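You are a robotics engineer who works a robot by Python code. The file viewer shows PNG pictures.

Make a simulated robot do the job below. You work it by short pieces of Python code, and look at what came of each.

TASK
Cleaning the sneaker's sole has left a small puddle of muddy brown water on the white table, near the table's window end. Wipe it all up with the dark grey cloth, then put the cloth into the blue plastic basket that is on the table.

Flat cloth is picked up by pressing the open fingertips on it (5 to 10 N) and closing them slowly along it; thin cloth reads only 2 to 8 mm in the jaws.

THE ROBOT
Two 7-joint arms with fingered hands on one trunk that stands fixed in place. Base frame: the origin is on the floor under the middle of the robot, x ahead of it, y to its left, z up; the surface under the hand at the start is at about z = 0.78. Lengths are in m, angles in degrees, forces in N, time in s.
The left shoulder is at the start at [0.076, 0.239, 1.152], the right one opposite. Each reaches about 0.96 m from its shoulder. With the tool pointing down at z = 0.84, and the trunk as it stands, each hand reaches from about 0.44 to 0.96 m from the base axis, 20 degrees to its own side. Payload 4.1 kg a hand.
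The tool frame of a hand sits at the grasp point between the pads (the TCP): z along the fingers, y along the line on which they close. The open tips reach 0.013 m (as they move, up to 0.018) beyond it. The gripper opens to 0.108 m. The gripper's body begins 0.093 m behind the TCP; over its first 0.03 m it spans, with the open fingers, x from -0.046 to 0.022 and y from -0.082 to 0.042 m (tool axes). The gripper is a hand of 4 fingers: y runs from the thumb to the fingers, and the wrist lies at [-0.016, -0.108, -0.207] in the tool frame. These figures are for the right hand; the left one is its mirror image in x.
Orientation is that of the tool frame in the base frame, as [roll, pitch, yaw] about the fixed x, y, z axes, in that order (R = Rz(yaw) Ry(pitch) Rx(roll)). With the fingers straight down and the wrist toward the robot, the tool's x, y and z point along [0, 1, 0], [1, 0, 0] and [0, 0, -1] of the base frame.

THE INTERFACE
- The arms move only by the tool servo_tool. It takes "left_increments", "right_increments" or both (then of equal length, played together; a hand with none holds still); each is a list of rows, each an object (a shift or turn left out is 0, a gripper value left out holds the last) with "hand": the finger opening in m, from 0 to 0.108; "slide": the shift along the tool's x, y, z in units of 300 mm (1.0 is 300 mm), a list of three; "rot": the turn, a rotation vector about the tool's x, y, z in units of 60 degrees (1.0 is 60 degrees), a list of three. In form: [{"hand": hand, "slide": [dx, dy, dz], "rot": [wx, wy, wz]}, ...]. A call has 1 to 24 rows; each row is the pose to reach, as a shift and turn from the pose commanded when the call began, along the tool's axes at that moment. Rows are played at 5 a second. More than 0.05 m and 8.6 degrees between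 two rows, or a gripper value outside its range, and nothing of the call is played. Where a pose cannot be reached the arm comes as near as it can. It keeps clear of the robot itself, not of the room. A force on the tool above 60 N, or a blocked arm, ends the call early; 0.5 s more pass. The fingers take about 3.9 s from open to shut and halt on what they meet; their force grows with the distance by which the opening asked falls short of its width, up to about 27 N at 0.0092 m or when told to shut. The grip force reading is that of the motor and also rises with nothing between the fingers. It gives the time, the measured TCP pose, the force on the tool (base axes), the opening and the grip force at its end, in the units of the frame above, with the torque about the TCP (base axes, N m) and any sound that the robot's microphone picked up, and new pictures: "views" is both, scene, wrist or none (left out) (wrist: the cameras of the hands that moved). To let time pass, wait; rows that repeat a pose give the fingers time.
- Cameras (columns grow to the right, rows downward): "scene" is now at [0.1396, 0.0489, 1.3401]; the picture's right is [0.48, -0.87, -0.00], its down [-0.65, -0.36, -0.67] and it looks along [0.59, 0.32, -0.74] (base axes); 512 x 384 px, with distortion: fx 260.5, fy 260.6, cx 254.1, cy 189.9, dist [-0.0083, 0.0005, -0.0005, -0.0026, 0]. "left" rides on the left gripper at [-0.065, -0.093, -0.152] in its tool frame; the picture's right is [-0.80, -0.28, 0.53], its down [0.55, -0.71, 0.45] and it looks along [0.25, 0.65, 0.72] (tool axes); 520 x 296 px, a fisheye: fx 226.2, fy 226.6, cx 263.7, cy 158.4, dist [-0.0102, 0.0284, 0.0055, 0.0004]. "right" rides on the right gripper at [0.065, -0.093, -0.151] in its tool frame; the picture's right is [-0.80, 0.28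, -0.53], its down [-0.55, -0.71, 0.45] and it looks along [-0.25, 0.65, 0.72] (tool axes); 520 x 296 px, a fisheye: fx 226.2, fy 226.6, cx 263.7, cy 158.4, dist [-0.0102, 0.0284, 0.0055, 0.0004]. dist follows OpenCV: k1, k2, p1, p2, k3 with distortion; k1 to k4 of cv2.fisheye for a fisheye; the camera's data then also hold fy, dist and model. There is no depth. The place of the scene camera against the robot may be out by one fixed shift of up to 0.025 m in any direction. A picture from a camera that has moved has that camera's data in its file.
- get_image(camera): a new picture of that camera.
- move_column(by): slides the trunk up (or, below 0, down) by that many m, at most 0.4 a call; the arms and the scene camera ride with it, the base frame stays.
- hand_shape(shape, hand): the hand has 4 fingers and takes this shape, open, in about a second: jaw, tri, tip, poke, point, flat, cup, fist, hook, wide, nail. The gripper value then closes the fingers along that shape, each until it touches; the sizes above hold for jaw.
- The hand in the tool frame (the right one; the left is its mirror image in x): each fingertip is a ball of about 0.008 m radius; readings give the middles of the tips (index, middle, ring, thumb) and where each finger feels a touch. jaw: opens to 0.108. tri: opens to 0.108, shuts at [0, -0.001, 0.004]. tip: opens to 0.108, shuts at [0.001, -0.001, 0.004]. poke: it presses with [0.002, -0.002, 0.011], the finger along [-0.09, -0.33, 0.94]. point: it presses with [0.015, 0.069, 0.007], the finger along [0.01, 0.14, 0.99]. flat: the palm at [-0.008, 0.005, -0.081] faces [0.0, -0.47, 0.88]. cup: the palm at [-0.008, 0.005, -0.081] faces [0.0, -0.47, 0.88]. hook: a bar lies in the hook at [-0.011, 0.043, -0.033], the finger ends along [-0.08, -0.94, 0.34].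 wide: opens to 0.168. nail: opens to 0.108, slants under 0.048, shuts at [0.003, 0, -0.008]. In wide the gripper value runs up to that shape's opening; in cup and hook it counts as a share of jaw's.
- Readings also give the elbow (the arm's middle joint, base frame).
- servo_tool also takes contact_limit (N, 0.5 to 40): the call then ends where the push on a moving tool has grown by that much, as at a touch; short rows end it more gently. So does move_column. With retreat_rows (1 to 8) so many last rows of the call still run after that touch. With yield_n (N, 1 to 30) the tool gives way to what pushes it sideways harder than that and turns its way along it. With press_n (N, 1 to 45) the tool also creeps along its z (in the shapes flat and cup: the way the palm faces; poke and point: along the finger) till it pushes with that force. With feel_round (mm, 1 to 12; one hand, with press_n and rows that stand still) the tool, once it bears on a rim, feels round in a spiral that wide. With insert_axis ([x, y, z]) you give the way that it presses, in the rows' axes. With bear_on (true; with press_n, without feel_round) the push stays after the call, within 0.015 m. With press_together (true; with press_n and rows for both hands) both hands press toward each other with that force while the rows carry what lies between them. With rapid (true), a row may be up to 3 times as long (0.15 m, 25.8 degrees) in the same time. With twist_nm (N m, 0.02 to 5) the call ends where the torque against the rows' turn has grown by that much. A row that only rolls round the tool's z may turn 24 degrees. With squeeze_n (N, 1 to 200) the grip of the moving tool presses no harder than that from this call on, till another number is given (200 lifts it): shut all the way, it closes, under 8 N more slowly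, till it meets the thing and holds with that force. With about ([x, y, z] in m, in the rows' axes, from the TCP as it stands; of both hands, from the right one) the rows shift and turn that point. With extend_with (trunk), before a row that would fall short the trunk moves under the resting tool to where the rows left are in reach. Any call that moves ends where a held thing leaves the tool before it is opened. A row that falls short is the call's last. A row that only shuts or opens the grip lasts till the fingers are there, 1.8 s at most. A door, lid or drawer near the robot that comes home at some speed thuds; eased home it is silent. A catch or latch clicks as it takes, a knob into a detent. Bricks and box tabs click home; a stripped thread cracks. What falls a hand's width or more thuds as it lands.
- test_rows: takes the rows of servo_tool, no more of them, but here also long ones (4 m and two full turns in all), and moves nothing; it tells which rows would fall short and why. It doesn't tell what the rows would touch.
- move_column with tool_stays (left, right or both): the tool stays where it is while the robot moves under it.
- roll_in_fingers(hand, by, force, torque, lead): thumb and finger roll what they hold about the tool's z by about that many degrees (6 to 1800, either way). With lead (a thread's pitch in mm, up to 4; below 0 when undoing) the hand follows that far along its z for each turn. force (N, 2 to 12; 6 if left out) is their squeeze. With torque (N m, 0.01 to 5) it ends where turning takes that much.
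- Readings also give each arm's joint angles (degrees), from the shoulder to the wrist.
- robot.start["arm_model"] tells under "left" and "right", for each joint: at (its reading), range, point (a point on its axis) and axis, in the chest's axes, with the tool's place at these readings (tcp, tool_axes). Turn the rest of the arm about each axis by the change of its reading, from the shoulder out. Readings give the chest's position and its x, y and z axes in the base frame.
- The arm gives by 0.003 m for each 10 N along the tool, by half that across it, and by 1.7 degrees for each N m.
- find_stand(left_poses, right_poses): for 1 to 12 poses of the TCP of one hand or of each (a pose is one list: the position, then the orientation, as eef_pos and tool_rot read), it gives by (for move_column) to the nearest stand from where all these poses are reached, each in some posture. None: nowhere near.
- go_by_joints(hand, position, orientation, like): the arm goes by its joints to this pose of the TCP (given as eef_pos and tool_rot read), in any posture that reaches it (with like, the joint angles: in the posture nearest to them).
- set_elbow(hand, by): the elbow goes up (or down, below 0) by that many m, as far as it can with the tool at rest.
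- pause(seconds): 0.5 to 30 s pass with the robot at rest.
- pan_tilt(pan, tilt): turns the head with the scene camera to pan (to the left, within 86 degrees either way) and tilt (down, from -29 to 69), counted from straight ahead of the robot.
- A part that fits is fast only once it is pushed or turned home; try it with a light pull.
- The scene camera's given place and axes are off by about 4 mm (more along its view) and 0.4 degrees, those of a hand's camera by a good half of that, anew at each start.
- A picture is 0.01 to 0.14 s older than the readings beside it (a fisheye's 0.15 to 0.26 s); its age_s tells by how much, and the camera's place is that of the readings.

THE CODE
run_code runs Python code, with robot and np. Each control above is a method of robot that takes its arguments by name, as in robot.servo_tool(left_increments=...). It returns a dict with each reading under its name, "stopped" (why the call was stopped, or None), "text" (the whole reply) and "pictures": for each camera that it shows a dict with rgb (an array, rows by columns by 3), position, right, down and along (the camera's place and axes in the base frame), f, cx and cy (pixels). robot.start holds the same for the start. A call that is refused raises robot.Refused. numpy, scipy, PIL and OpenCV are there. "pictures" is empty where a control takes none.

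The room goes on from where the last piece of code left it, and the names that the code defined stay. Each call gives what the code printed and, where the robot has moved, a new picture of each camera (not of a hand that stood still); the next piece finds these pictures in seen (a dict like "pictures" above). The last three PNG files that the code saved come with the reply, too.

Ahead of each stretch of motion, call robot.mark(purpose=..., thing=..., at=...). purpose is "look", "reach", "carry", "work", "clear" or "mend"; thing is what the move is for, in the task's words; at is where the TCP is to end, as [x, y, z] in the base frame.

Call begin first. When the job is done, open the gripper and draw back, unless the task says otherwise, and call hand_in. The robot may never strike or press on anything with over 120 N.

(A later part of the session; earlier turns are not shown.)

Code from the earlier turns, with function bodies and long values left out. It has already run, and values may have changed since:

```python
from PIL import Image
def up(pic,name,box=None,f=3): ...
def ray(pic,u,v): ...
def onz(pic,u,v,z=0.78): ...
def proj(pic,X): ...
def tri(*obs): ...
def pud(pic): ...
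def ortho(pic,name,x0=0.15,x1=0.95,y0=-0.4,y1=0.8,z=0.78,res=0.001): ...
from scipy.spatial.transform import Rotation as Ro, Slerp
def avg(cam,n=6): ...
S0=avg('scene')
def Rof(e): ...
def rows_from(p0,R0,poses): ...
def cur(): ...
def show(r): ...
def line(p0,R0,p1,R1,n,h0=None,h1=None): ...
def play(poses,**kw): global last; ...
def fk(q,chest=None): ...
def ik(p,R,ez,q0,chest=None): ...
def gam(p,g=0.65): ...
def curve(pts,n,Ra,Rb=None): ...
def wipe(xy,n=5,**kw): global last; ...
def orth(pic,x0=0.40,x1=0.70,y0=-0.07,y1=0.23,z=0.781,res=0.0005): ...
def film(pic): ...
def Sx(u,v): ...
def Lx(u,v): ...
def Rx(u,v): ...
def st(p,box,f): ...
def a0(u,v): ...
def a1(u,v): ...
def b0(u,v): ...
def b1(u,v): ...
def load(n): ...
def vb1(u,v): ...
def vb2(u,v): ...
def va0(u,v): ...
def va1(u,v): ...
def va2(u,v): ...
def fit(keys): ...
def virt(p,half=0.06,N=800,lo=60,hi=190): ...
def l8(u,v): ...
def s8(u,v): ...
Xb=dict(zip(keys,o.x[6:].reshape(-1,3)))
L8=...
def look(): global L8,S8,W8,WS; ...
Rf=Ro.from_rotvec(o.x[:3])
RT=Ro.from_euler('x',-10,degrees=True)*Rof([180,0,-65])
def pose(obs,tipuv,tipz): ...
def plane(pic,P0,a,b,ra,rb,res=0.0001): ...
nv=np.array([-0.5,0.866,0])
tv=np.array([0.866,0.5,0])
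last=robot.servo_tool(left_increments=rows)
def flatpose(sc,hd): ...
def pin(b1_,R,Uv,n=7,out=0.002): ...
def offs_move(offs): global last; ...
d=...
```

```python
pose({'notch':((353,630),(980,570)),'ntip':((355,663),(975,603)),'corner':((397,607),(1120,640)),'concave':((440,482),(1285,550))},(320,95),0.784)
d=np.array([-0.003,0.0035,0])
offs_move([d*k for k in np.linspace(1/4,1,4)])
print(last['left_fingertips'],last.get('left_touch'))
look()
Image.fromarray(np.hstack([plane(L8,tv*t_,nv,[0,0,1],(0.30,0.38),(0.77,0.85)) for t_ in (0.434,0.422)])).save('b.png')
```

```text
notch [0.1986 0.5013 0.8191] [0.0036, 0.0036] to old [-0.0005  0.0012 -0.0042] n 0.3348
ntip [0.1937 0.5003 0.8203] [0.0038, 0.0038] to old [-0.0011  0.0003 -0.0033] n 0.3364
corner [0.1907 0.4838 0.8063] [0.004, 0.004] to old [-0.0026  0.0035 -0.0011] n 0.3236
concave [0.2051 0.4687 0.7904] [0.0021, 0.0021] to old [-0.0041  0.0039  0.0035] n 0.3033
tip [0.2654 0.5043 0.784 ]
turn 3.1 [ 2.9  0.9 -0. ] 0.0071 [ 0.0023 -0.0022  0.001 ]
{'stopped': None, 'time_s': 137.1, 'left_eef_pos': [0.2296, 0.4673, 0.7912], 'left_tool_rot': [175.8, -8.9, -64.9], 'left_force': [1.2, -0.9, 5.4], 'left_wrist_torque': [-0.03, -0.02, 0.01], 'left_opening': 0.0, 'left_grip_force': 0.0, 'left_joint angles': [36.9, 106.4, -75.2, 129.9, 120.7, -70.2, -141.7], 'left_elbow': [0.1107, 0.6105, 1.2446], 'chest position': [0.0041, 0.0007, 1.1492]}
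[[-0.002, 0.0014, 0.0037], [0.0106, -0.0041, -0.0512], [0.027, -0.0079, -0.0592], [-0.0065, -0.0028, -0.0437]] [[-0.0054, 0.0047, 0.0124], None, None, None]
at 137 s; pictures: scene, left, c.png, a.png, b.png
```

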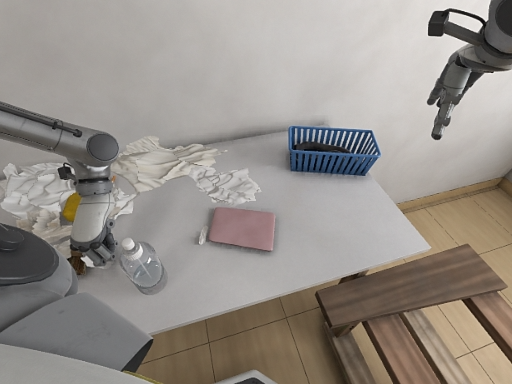

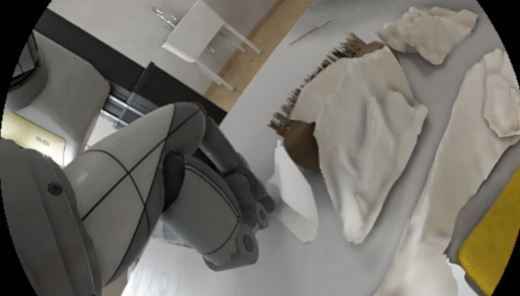

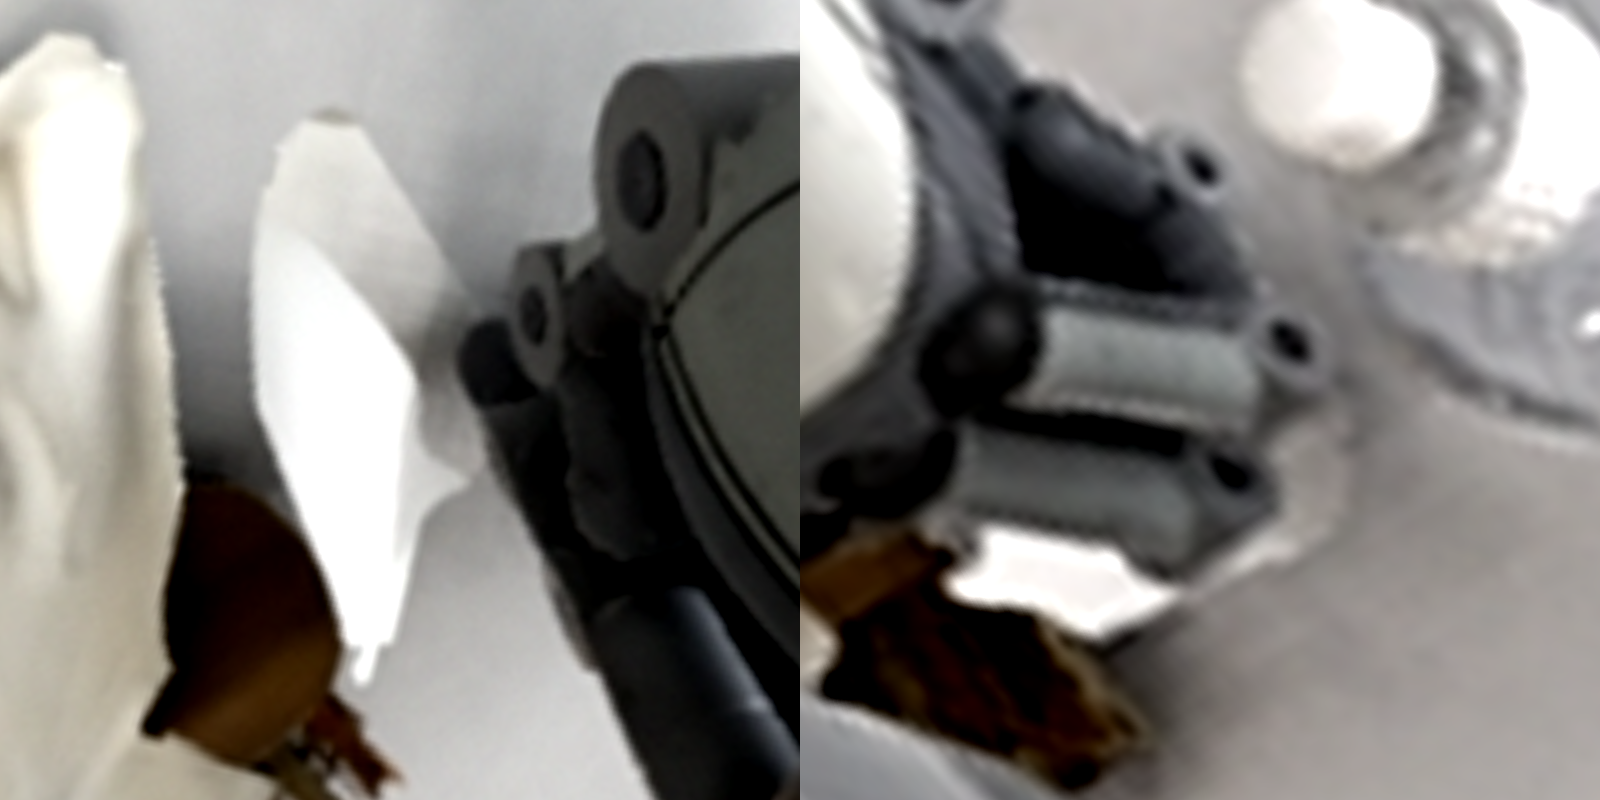

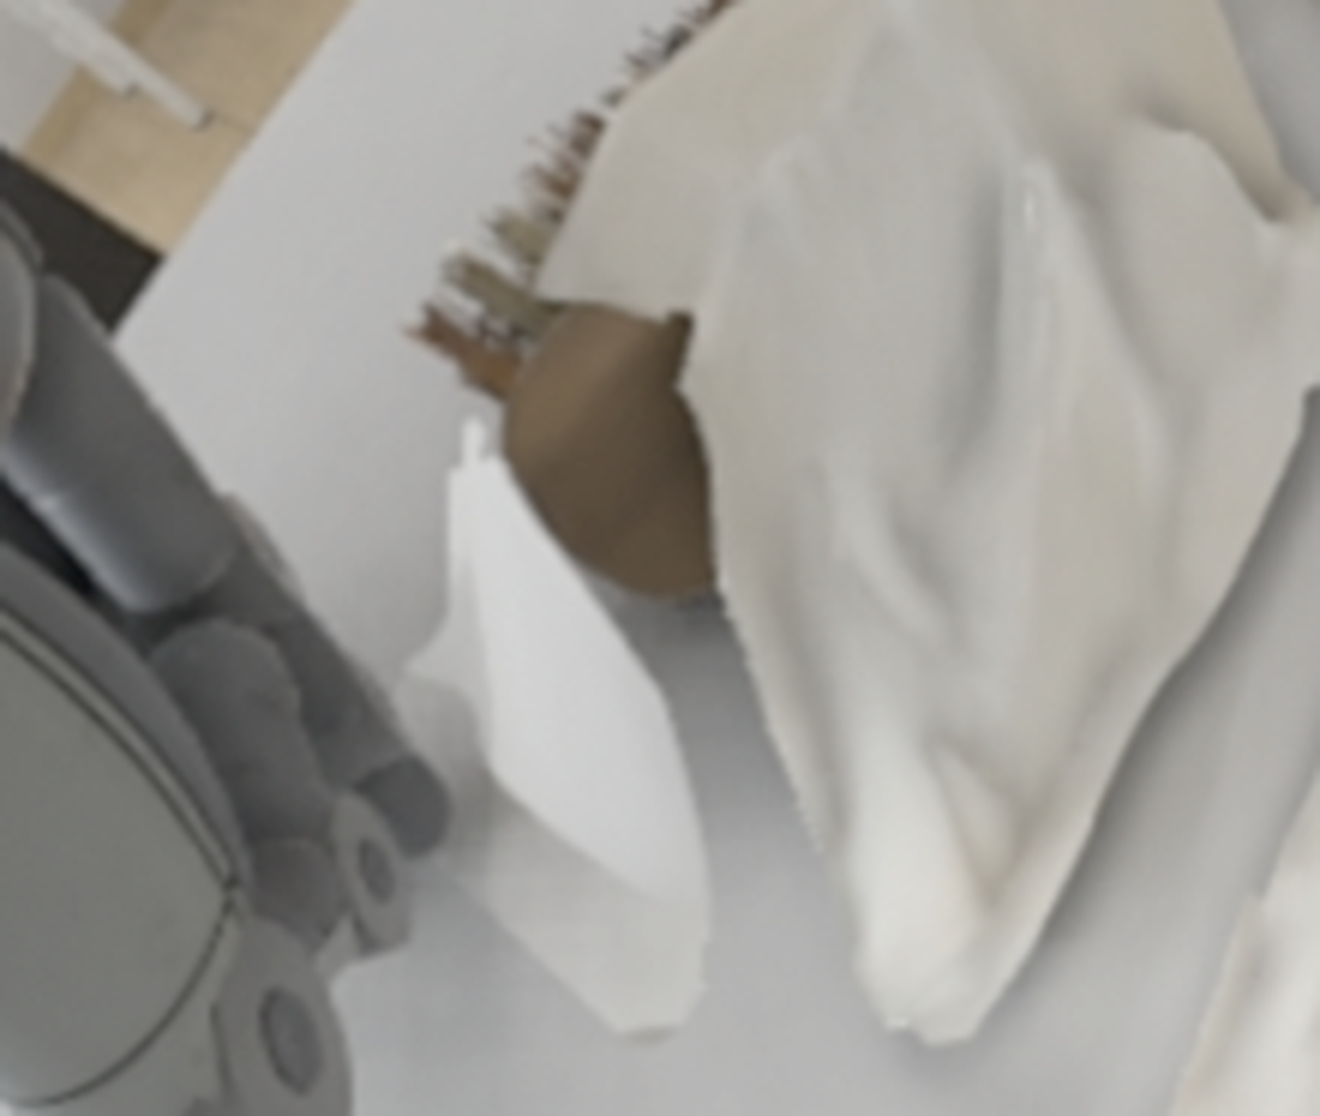

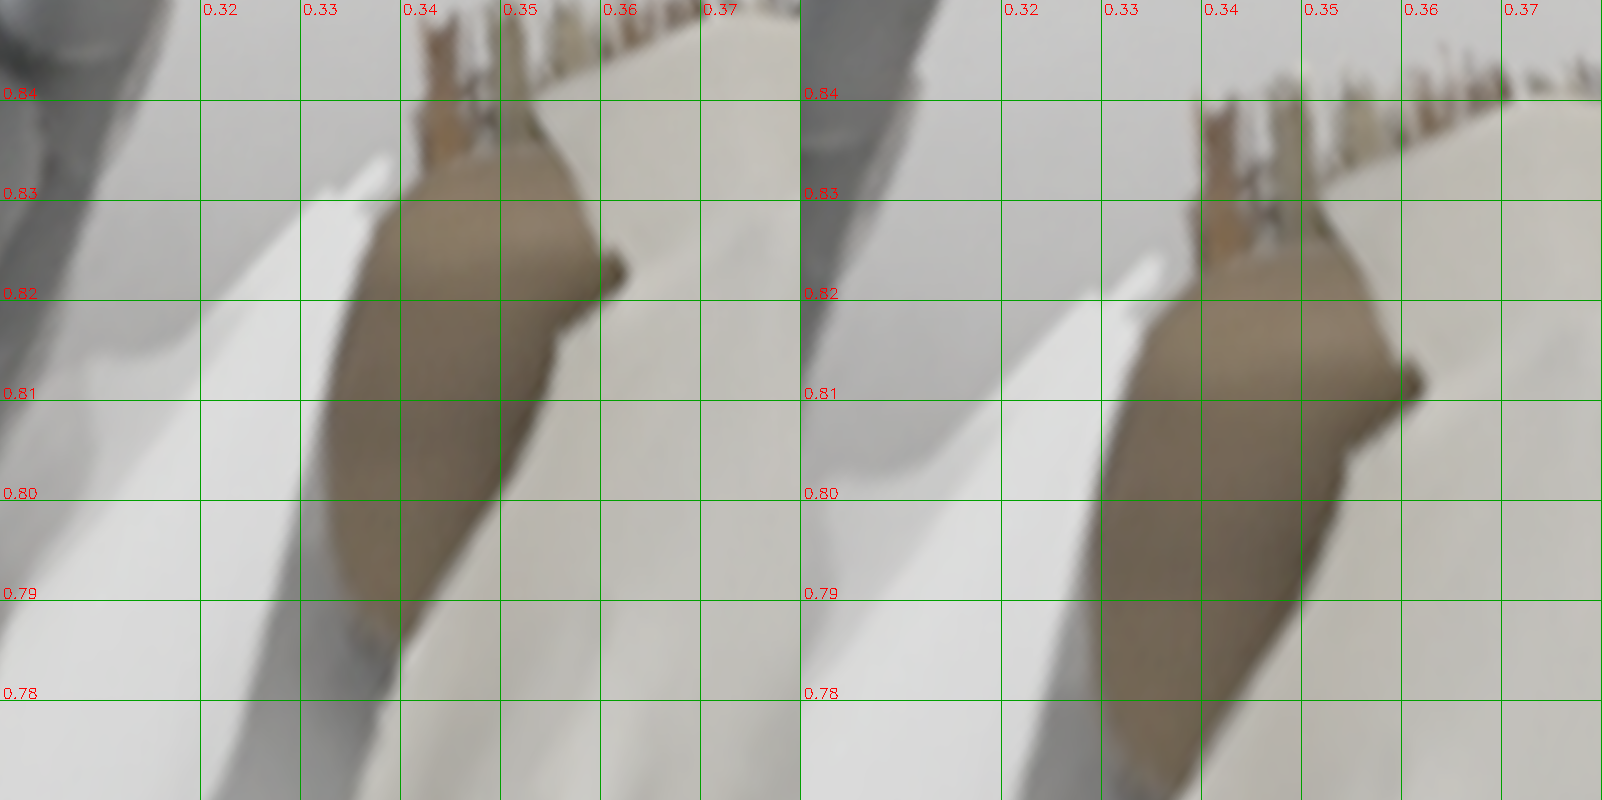

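```python
d=np.array([-0.0012,0.0015,0])
offs_move([d*0.5,d]+[d+[0,0,z] for z in (0.001,0.002,0.003,0.004,0.005,0.006,0.007,0.0085,0.01,0.012,0.015,0.019,0.024,0.03)])
look()
```

```text
{'stopped': None, 'time_s': 140.7, 'left_eef_pos': [0.228, 0.47, 0.821], 'left_tool_rot': [175.8, -8.9, -64.9], 'left_force': [-0.2, 0.4, 0.0], 'left_wrist_torque': [0.0, 0.01, 0.0], 'left_opening': 0.0, 'left_grip_force': 0.0, 'left_joint angles': [38.3, 110.0, -73.5, 131.7, 123.6, -72.5, -142.3], 'left_elbow': [0.0989, 0.6072, 1.2593], 'chest position': [0.0038, 0.0012, 1.1492]}
at 141 s; pictures: scene, left, c.png, a.png
```

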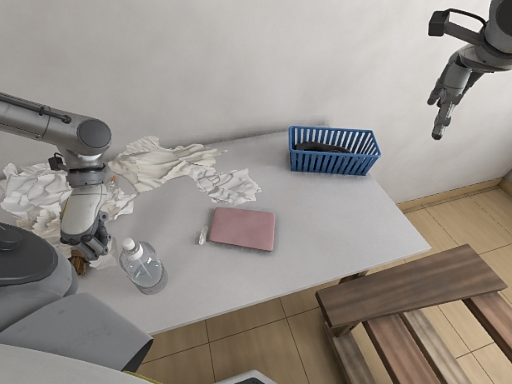

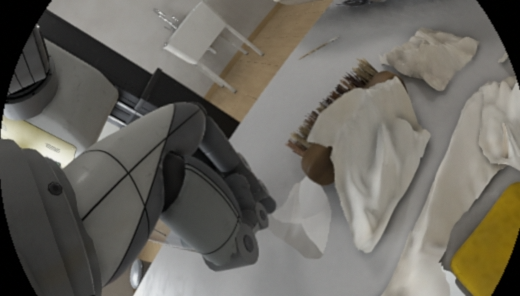

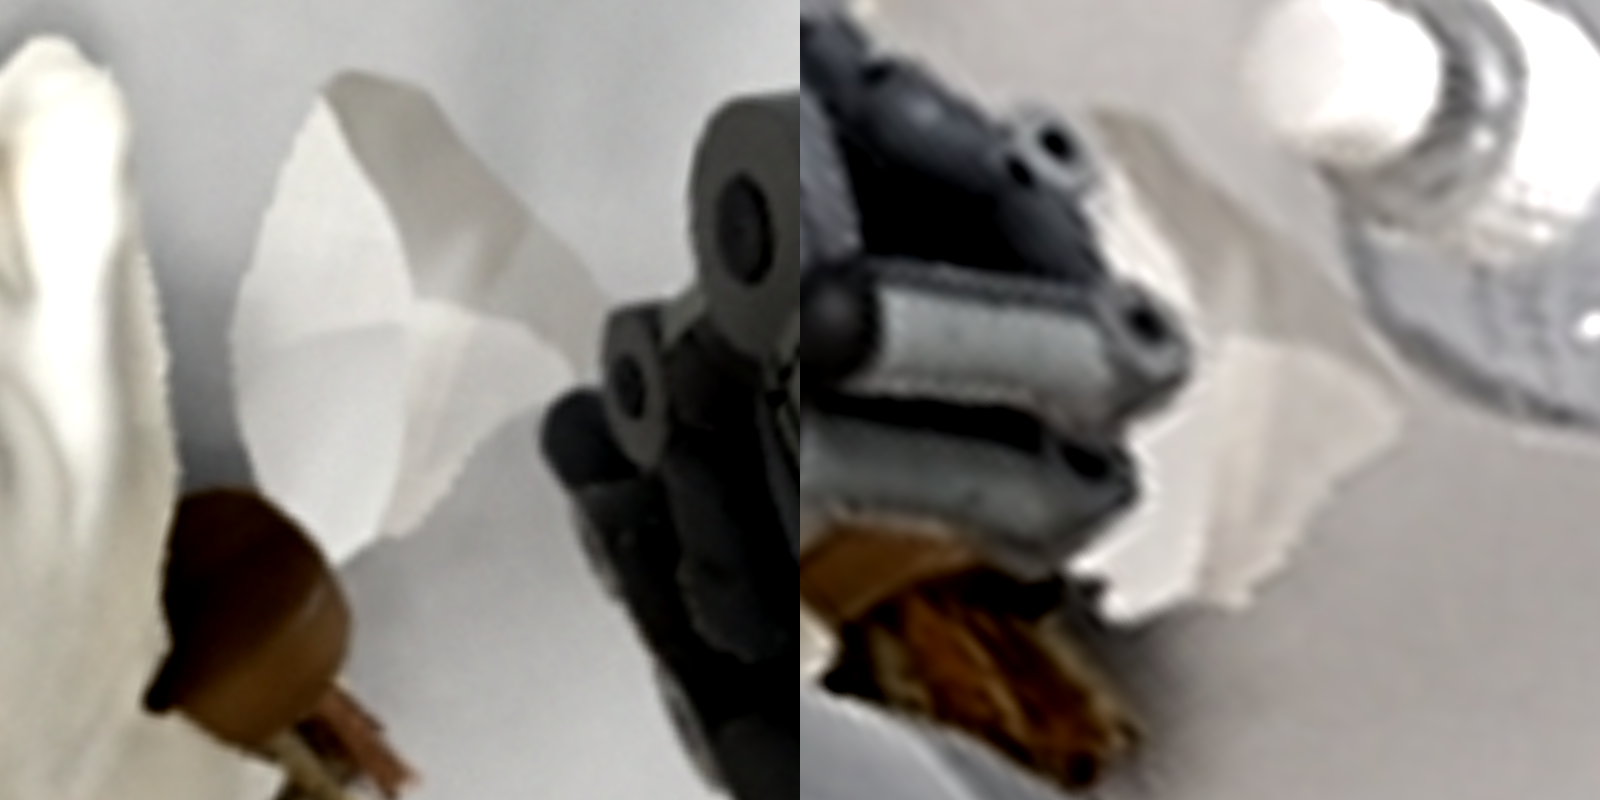

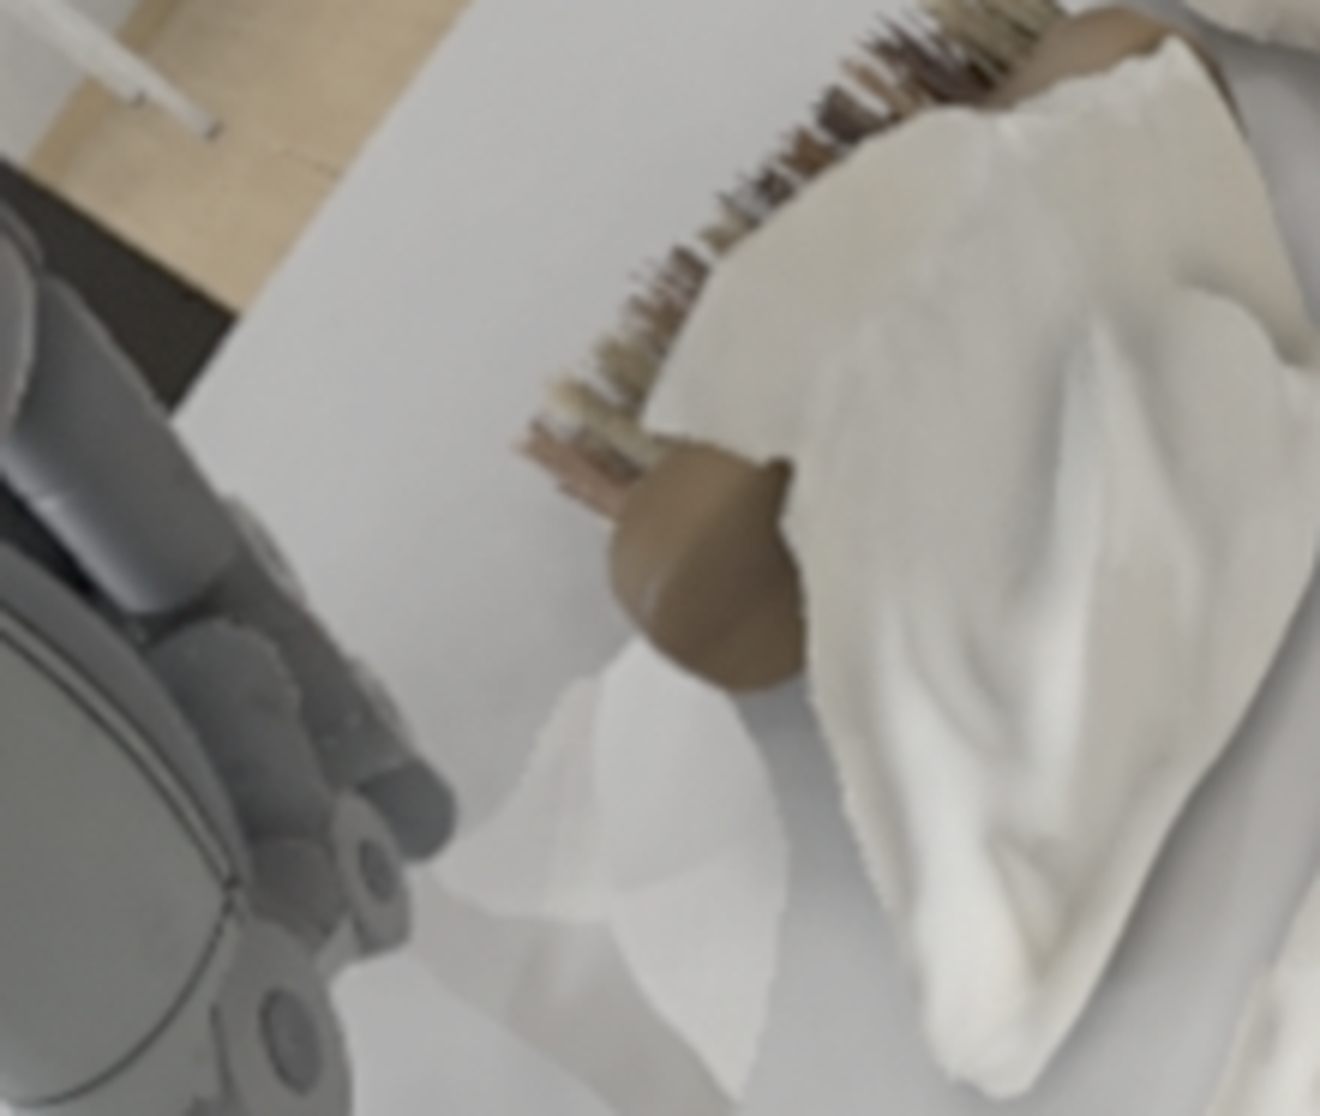

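```python
now,th=flatpose({'ntip':(1110,622),'corner':(1243,607),'right':(1406,418),'notch':(1110,585)},{'tip':(335,75),'corner':(405,536),'edge':(528,212)})
tot=Ro.from_euler('z',th)*Rf; print('total turn',np.degrees(tot.magnitude()),tot.as_rotvec(degrees=True))
print('shift',np.mean([now[k]-Xb[k] for k in ('notch','corner','tip','edge')],0))
robot.mark(purpose='clear',thing='white table',at=[0.42,0.45,1.06])
p0,R0=cur(); RE=Rof([180,0,-20])
poses=curve([p0,[0.235,0.475,0.89],[0.29,0.475,0.99],[0.42,0.45,1.06]],16,R0,RE)
t=robot.test_rows(left_increments=rows_from(p0,R0,poses))['text']; print(t)
if 'every row' in t:
    play(poses)
    last=robot.hand_shape(shape='jaw',hand='left'); show(last)
    S9=avg('scene',6); film(S9)
    box=(0,110,440,340)
    a=Image.fromarray(S0['rgb']).crop(box).resize((1320,690),Image.LANCZOS); b=Image.fromarray(S9['rgb']).crop(box).resize((1320,690),Image.LANCZOS)
    w=Image.new('RGB',(1320,1380)); w.paste(a,(0,0)); w.paste(b,(0,690)); w.save('b.png')
```

```text
[[0.1954 0.4971 0.7938]
 [0.1978 0.477  0.7883]
 [0.2324 0.4491 0.7965]
 [0.1995 0.4982 0.7945]
 [0.2708 0.506  0.7961]
 [0.1985 0.4741 0.7883]
 [0.2561 0.4733 0.8003]]
yaw vs first flat pose 2.9934068931726983
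notch [0.2002 0.4964 0.7945] n,t 0.3298 0.4215
ntip [0.1955 0.4941 0.7938] n,t 0.3302 0.4163
corner [0.1985 0.4771 0.7883] n,t 0.314 0.4104
tip [0.2724 0.5066 0.7961] n,t 0.3026 0.4892
edge [0.2536 0.473  0.8003] n,t 0.2828 0.4562
right [0.2319 0.4503 0.7965] n,t 0.274 0.426
right2 [0.2393 0.4542 0.8024] n,t 0.2737 0.4344
crease [0.2392 0.4724 0.7909] n,t 0.2895 0.4433
nleft [0.1994 0.5025 0.7945] n,t 0.3355 0.424
total turn 33.83759073470217 [-16.72630086 -28.07970752   8.76033284]
shift [ 0.00879193 -0.00414077 -0.00272497]
every row is in reach
left fingertips at the last pose, as now bent (base frame): [[0.417, 0.451, 1.056], [0.431, 0.45, 1.11], [0.448, 0.448, 1.118], [0.416, 0.456, 1.103]]
{'stopped': None, 'time_s': 144.3, 'left_eef_pos': [0.42, 0.4508, 1.0596], 'left_tool_rot': [179.7, 0.0, -19.8], 'left_force': [-0.3, -1.1, -0.1], 'left_wrist_torque': [-0.01, -0.02, 0.03], 'left_opening': 0.0, 'left_grip_force': 0.0, 'left_joint angles': [56.8, 105.0, -45.2, 109.1, 145.7, -91.5, -84.3], 'left_elbow': [0.1326, 0.6013, 1.2715], 'chest position': [0.0038, 0.0017, 1.1488]}
{'stopped': None, 'time_s': 145.2, 'left_eef_pos': [0.4201, 0.4508, 1.0593], 'left_tool_rot': [179.7, 0.0, -19.9], 'left_force': [-0.3, -1.0, 0.5], 'left_wrist_torque': [0.01, -0.01, 0.02], 'left_opening': 0.1016, 'left_grip_force': 0.1, 'left_joint angles': [56.8, 105.1, -45.2, 109.2, 145.7, -91.5, -84.4], 'left_elbow': [0.1326, 0.6013, 1.2715], 'chest position': [0.004, 0.0017, 1.1488]}
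in/out [0.988 0.988 0.985]
at 145 s; pictures: scene, left, b.png
```

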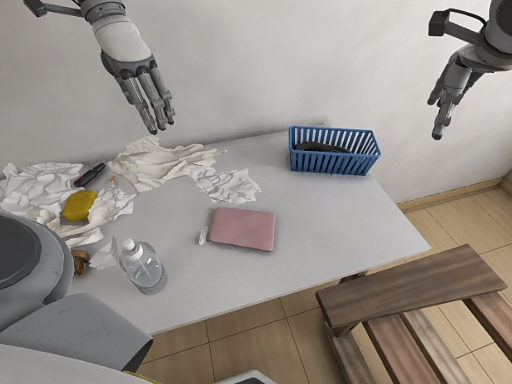

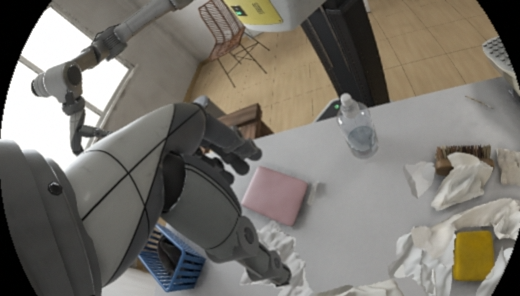

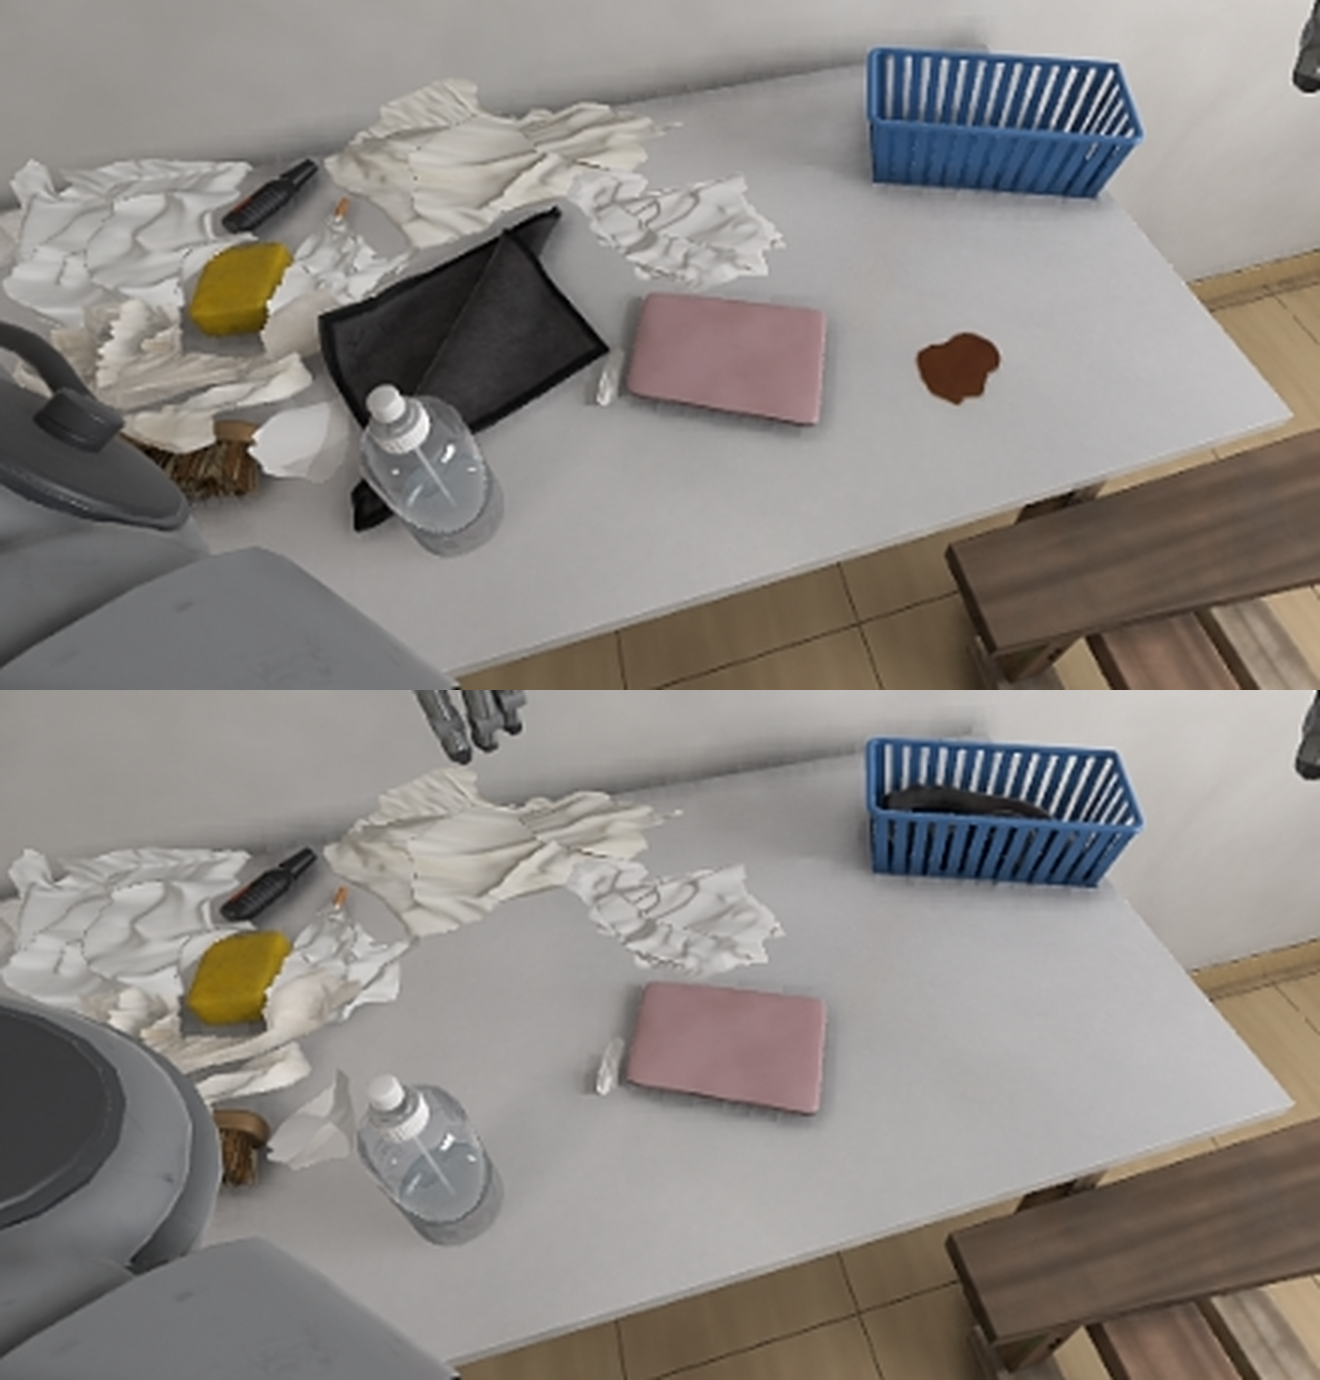

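Request:
hand_in()

```text
Handed in.
```

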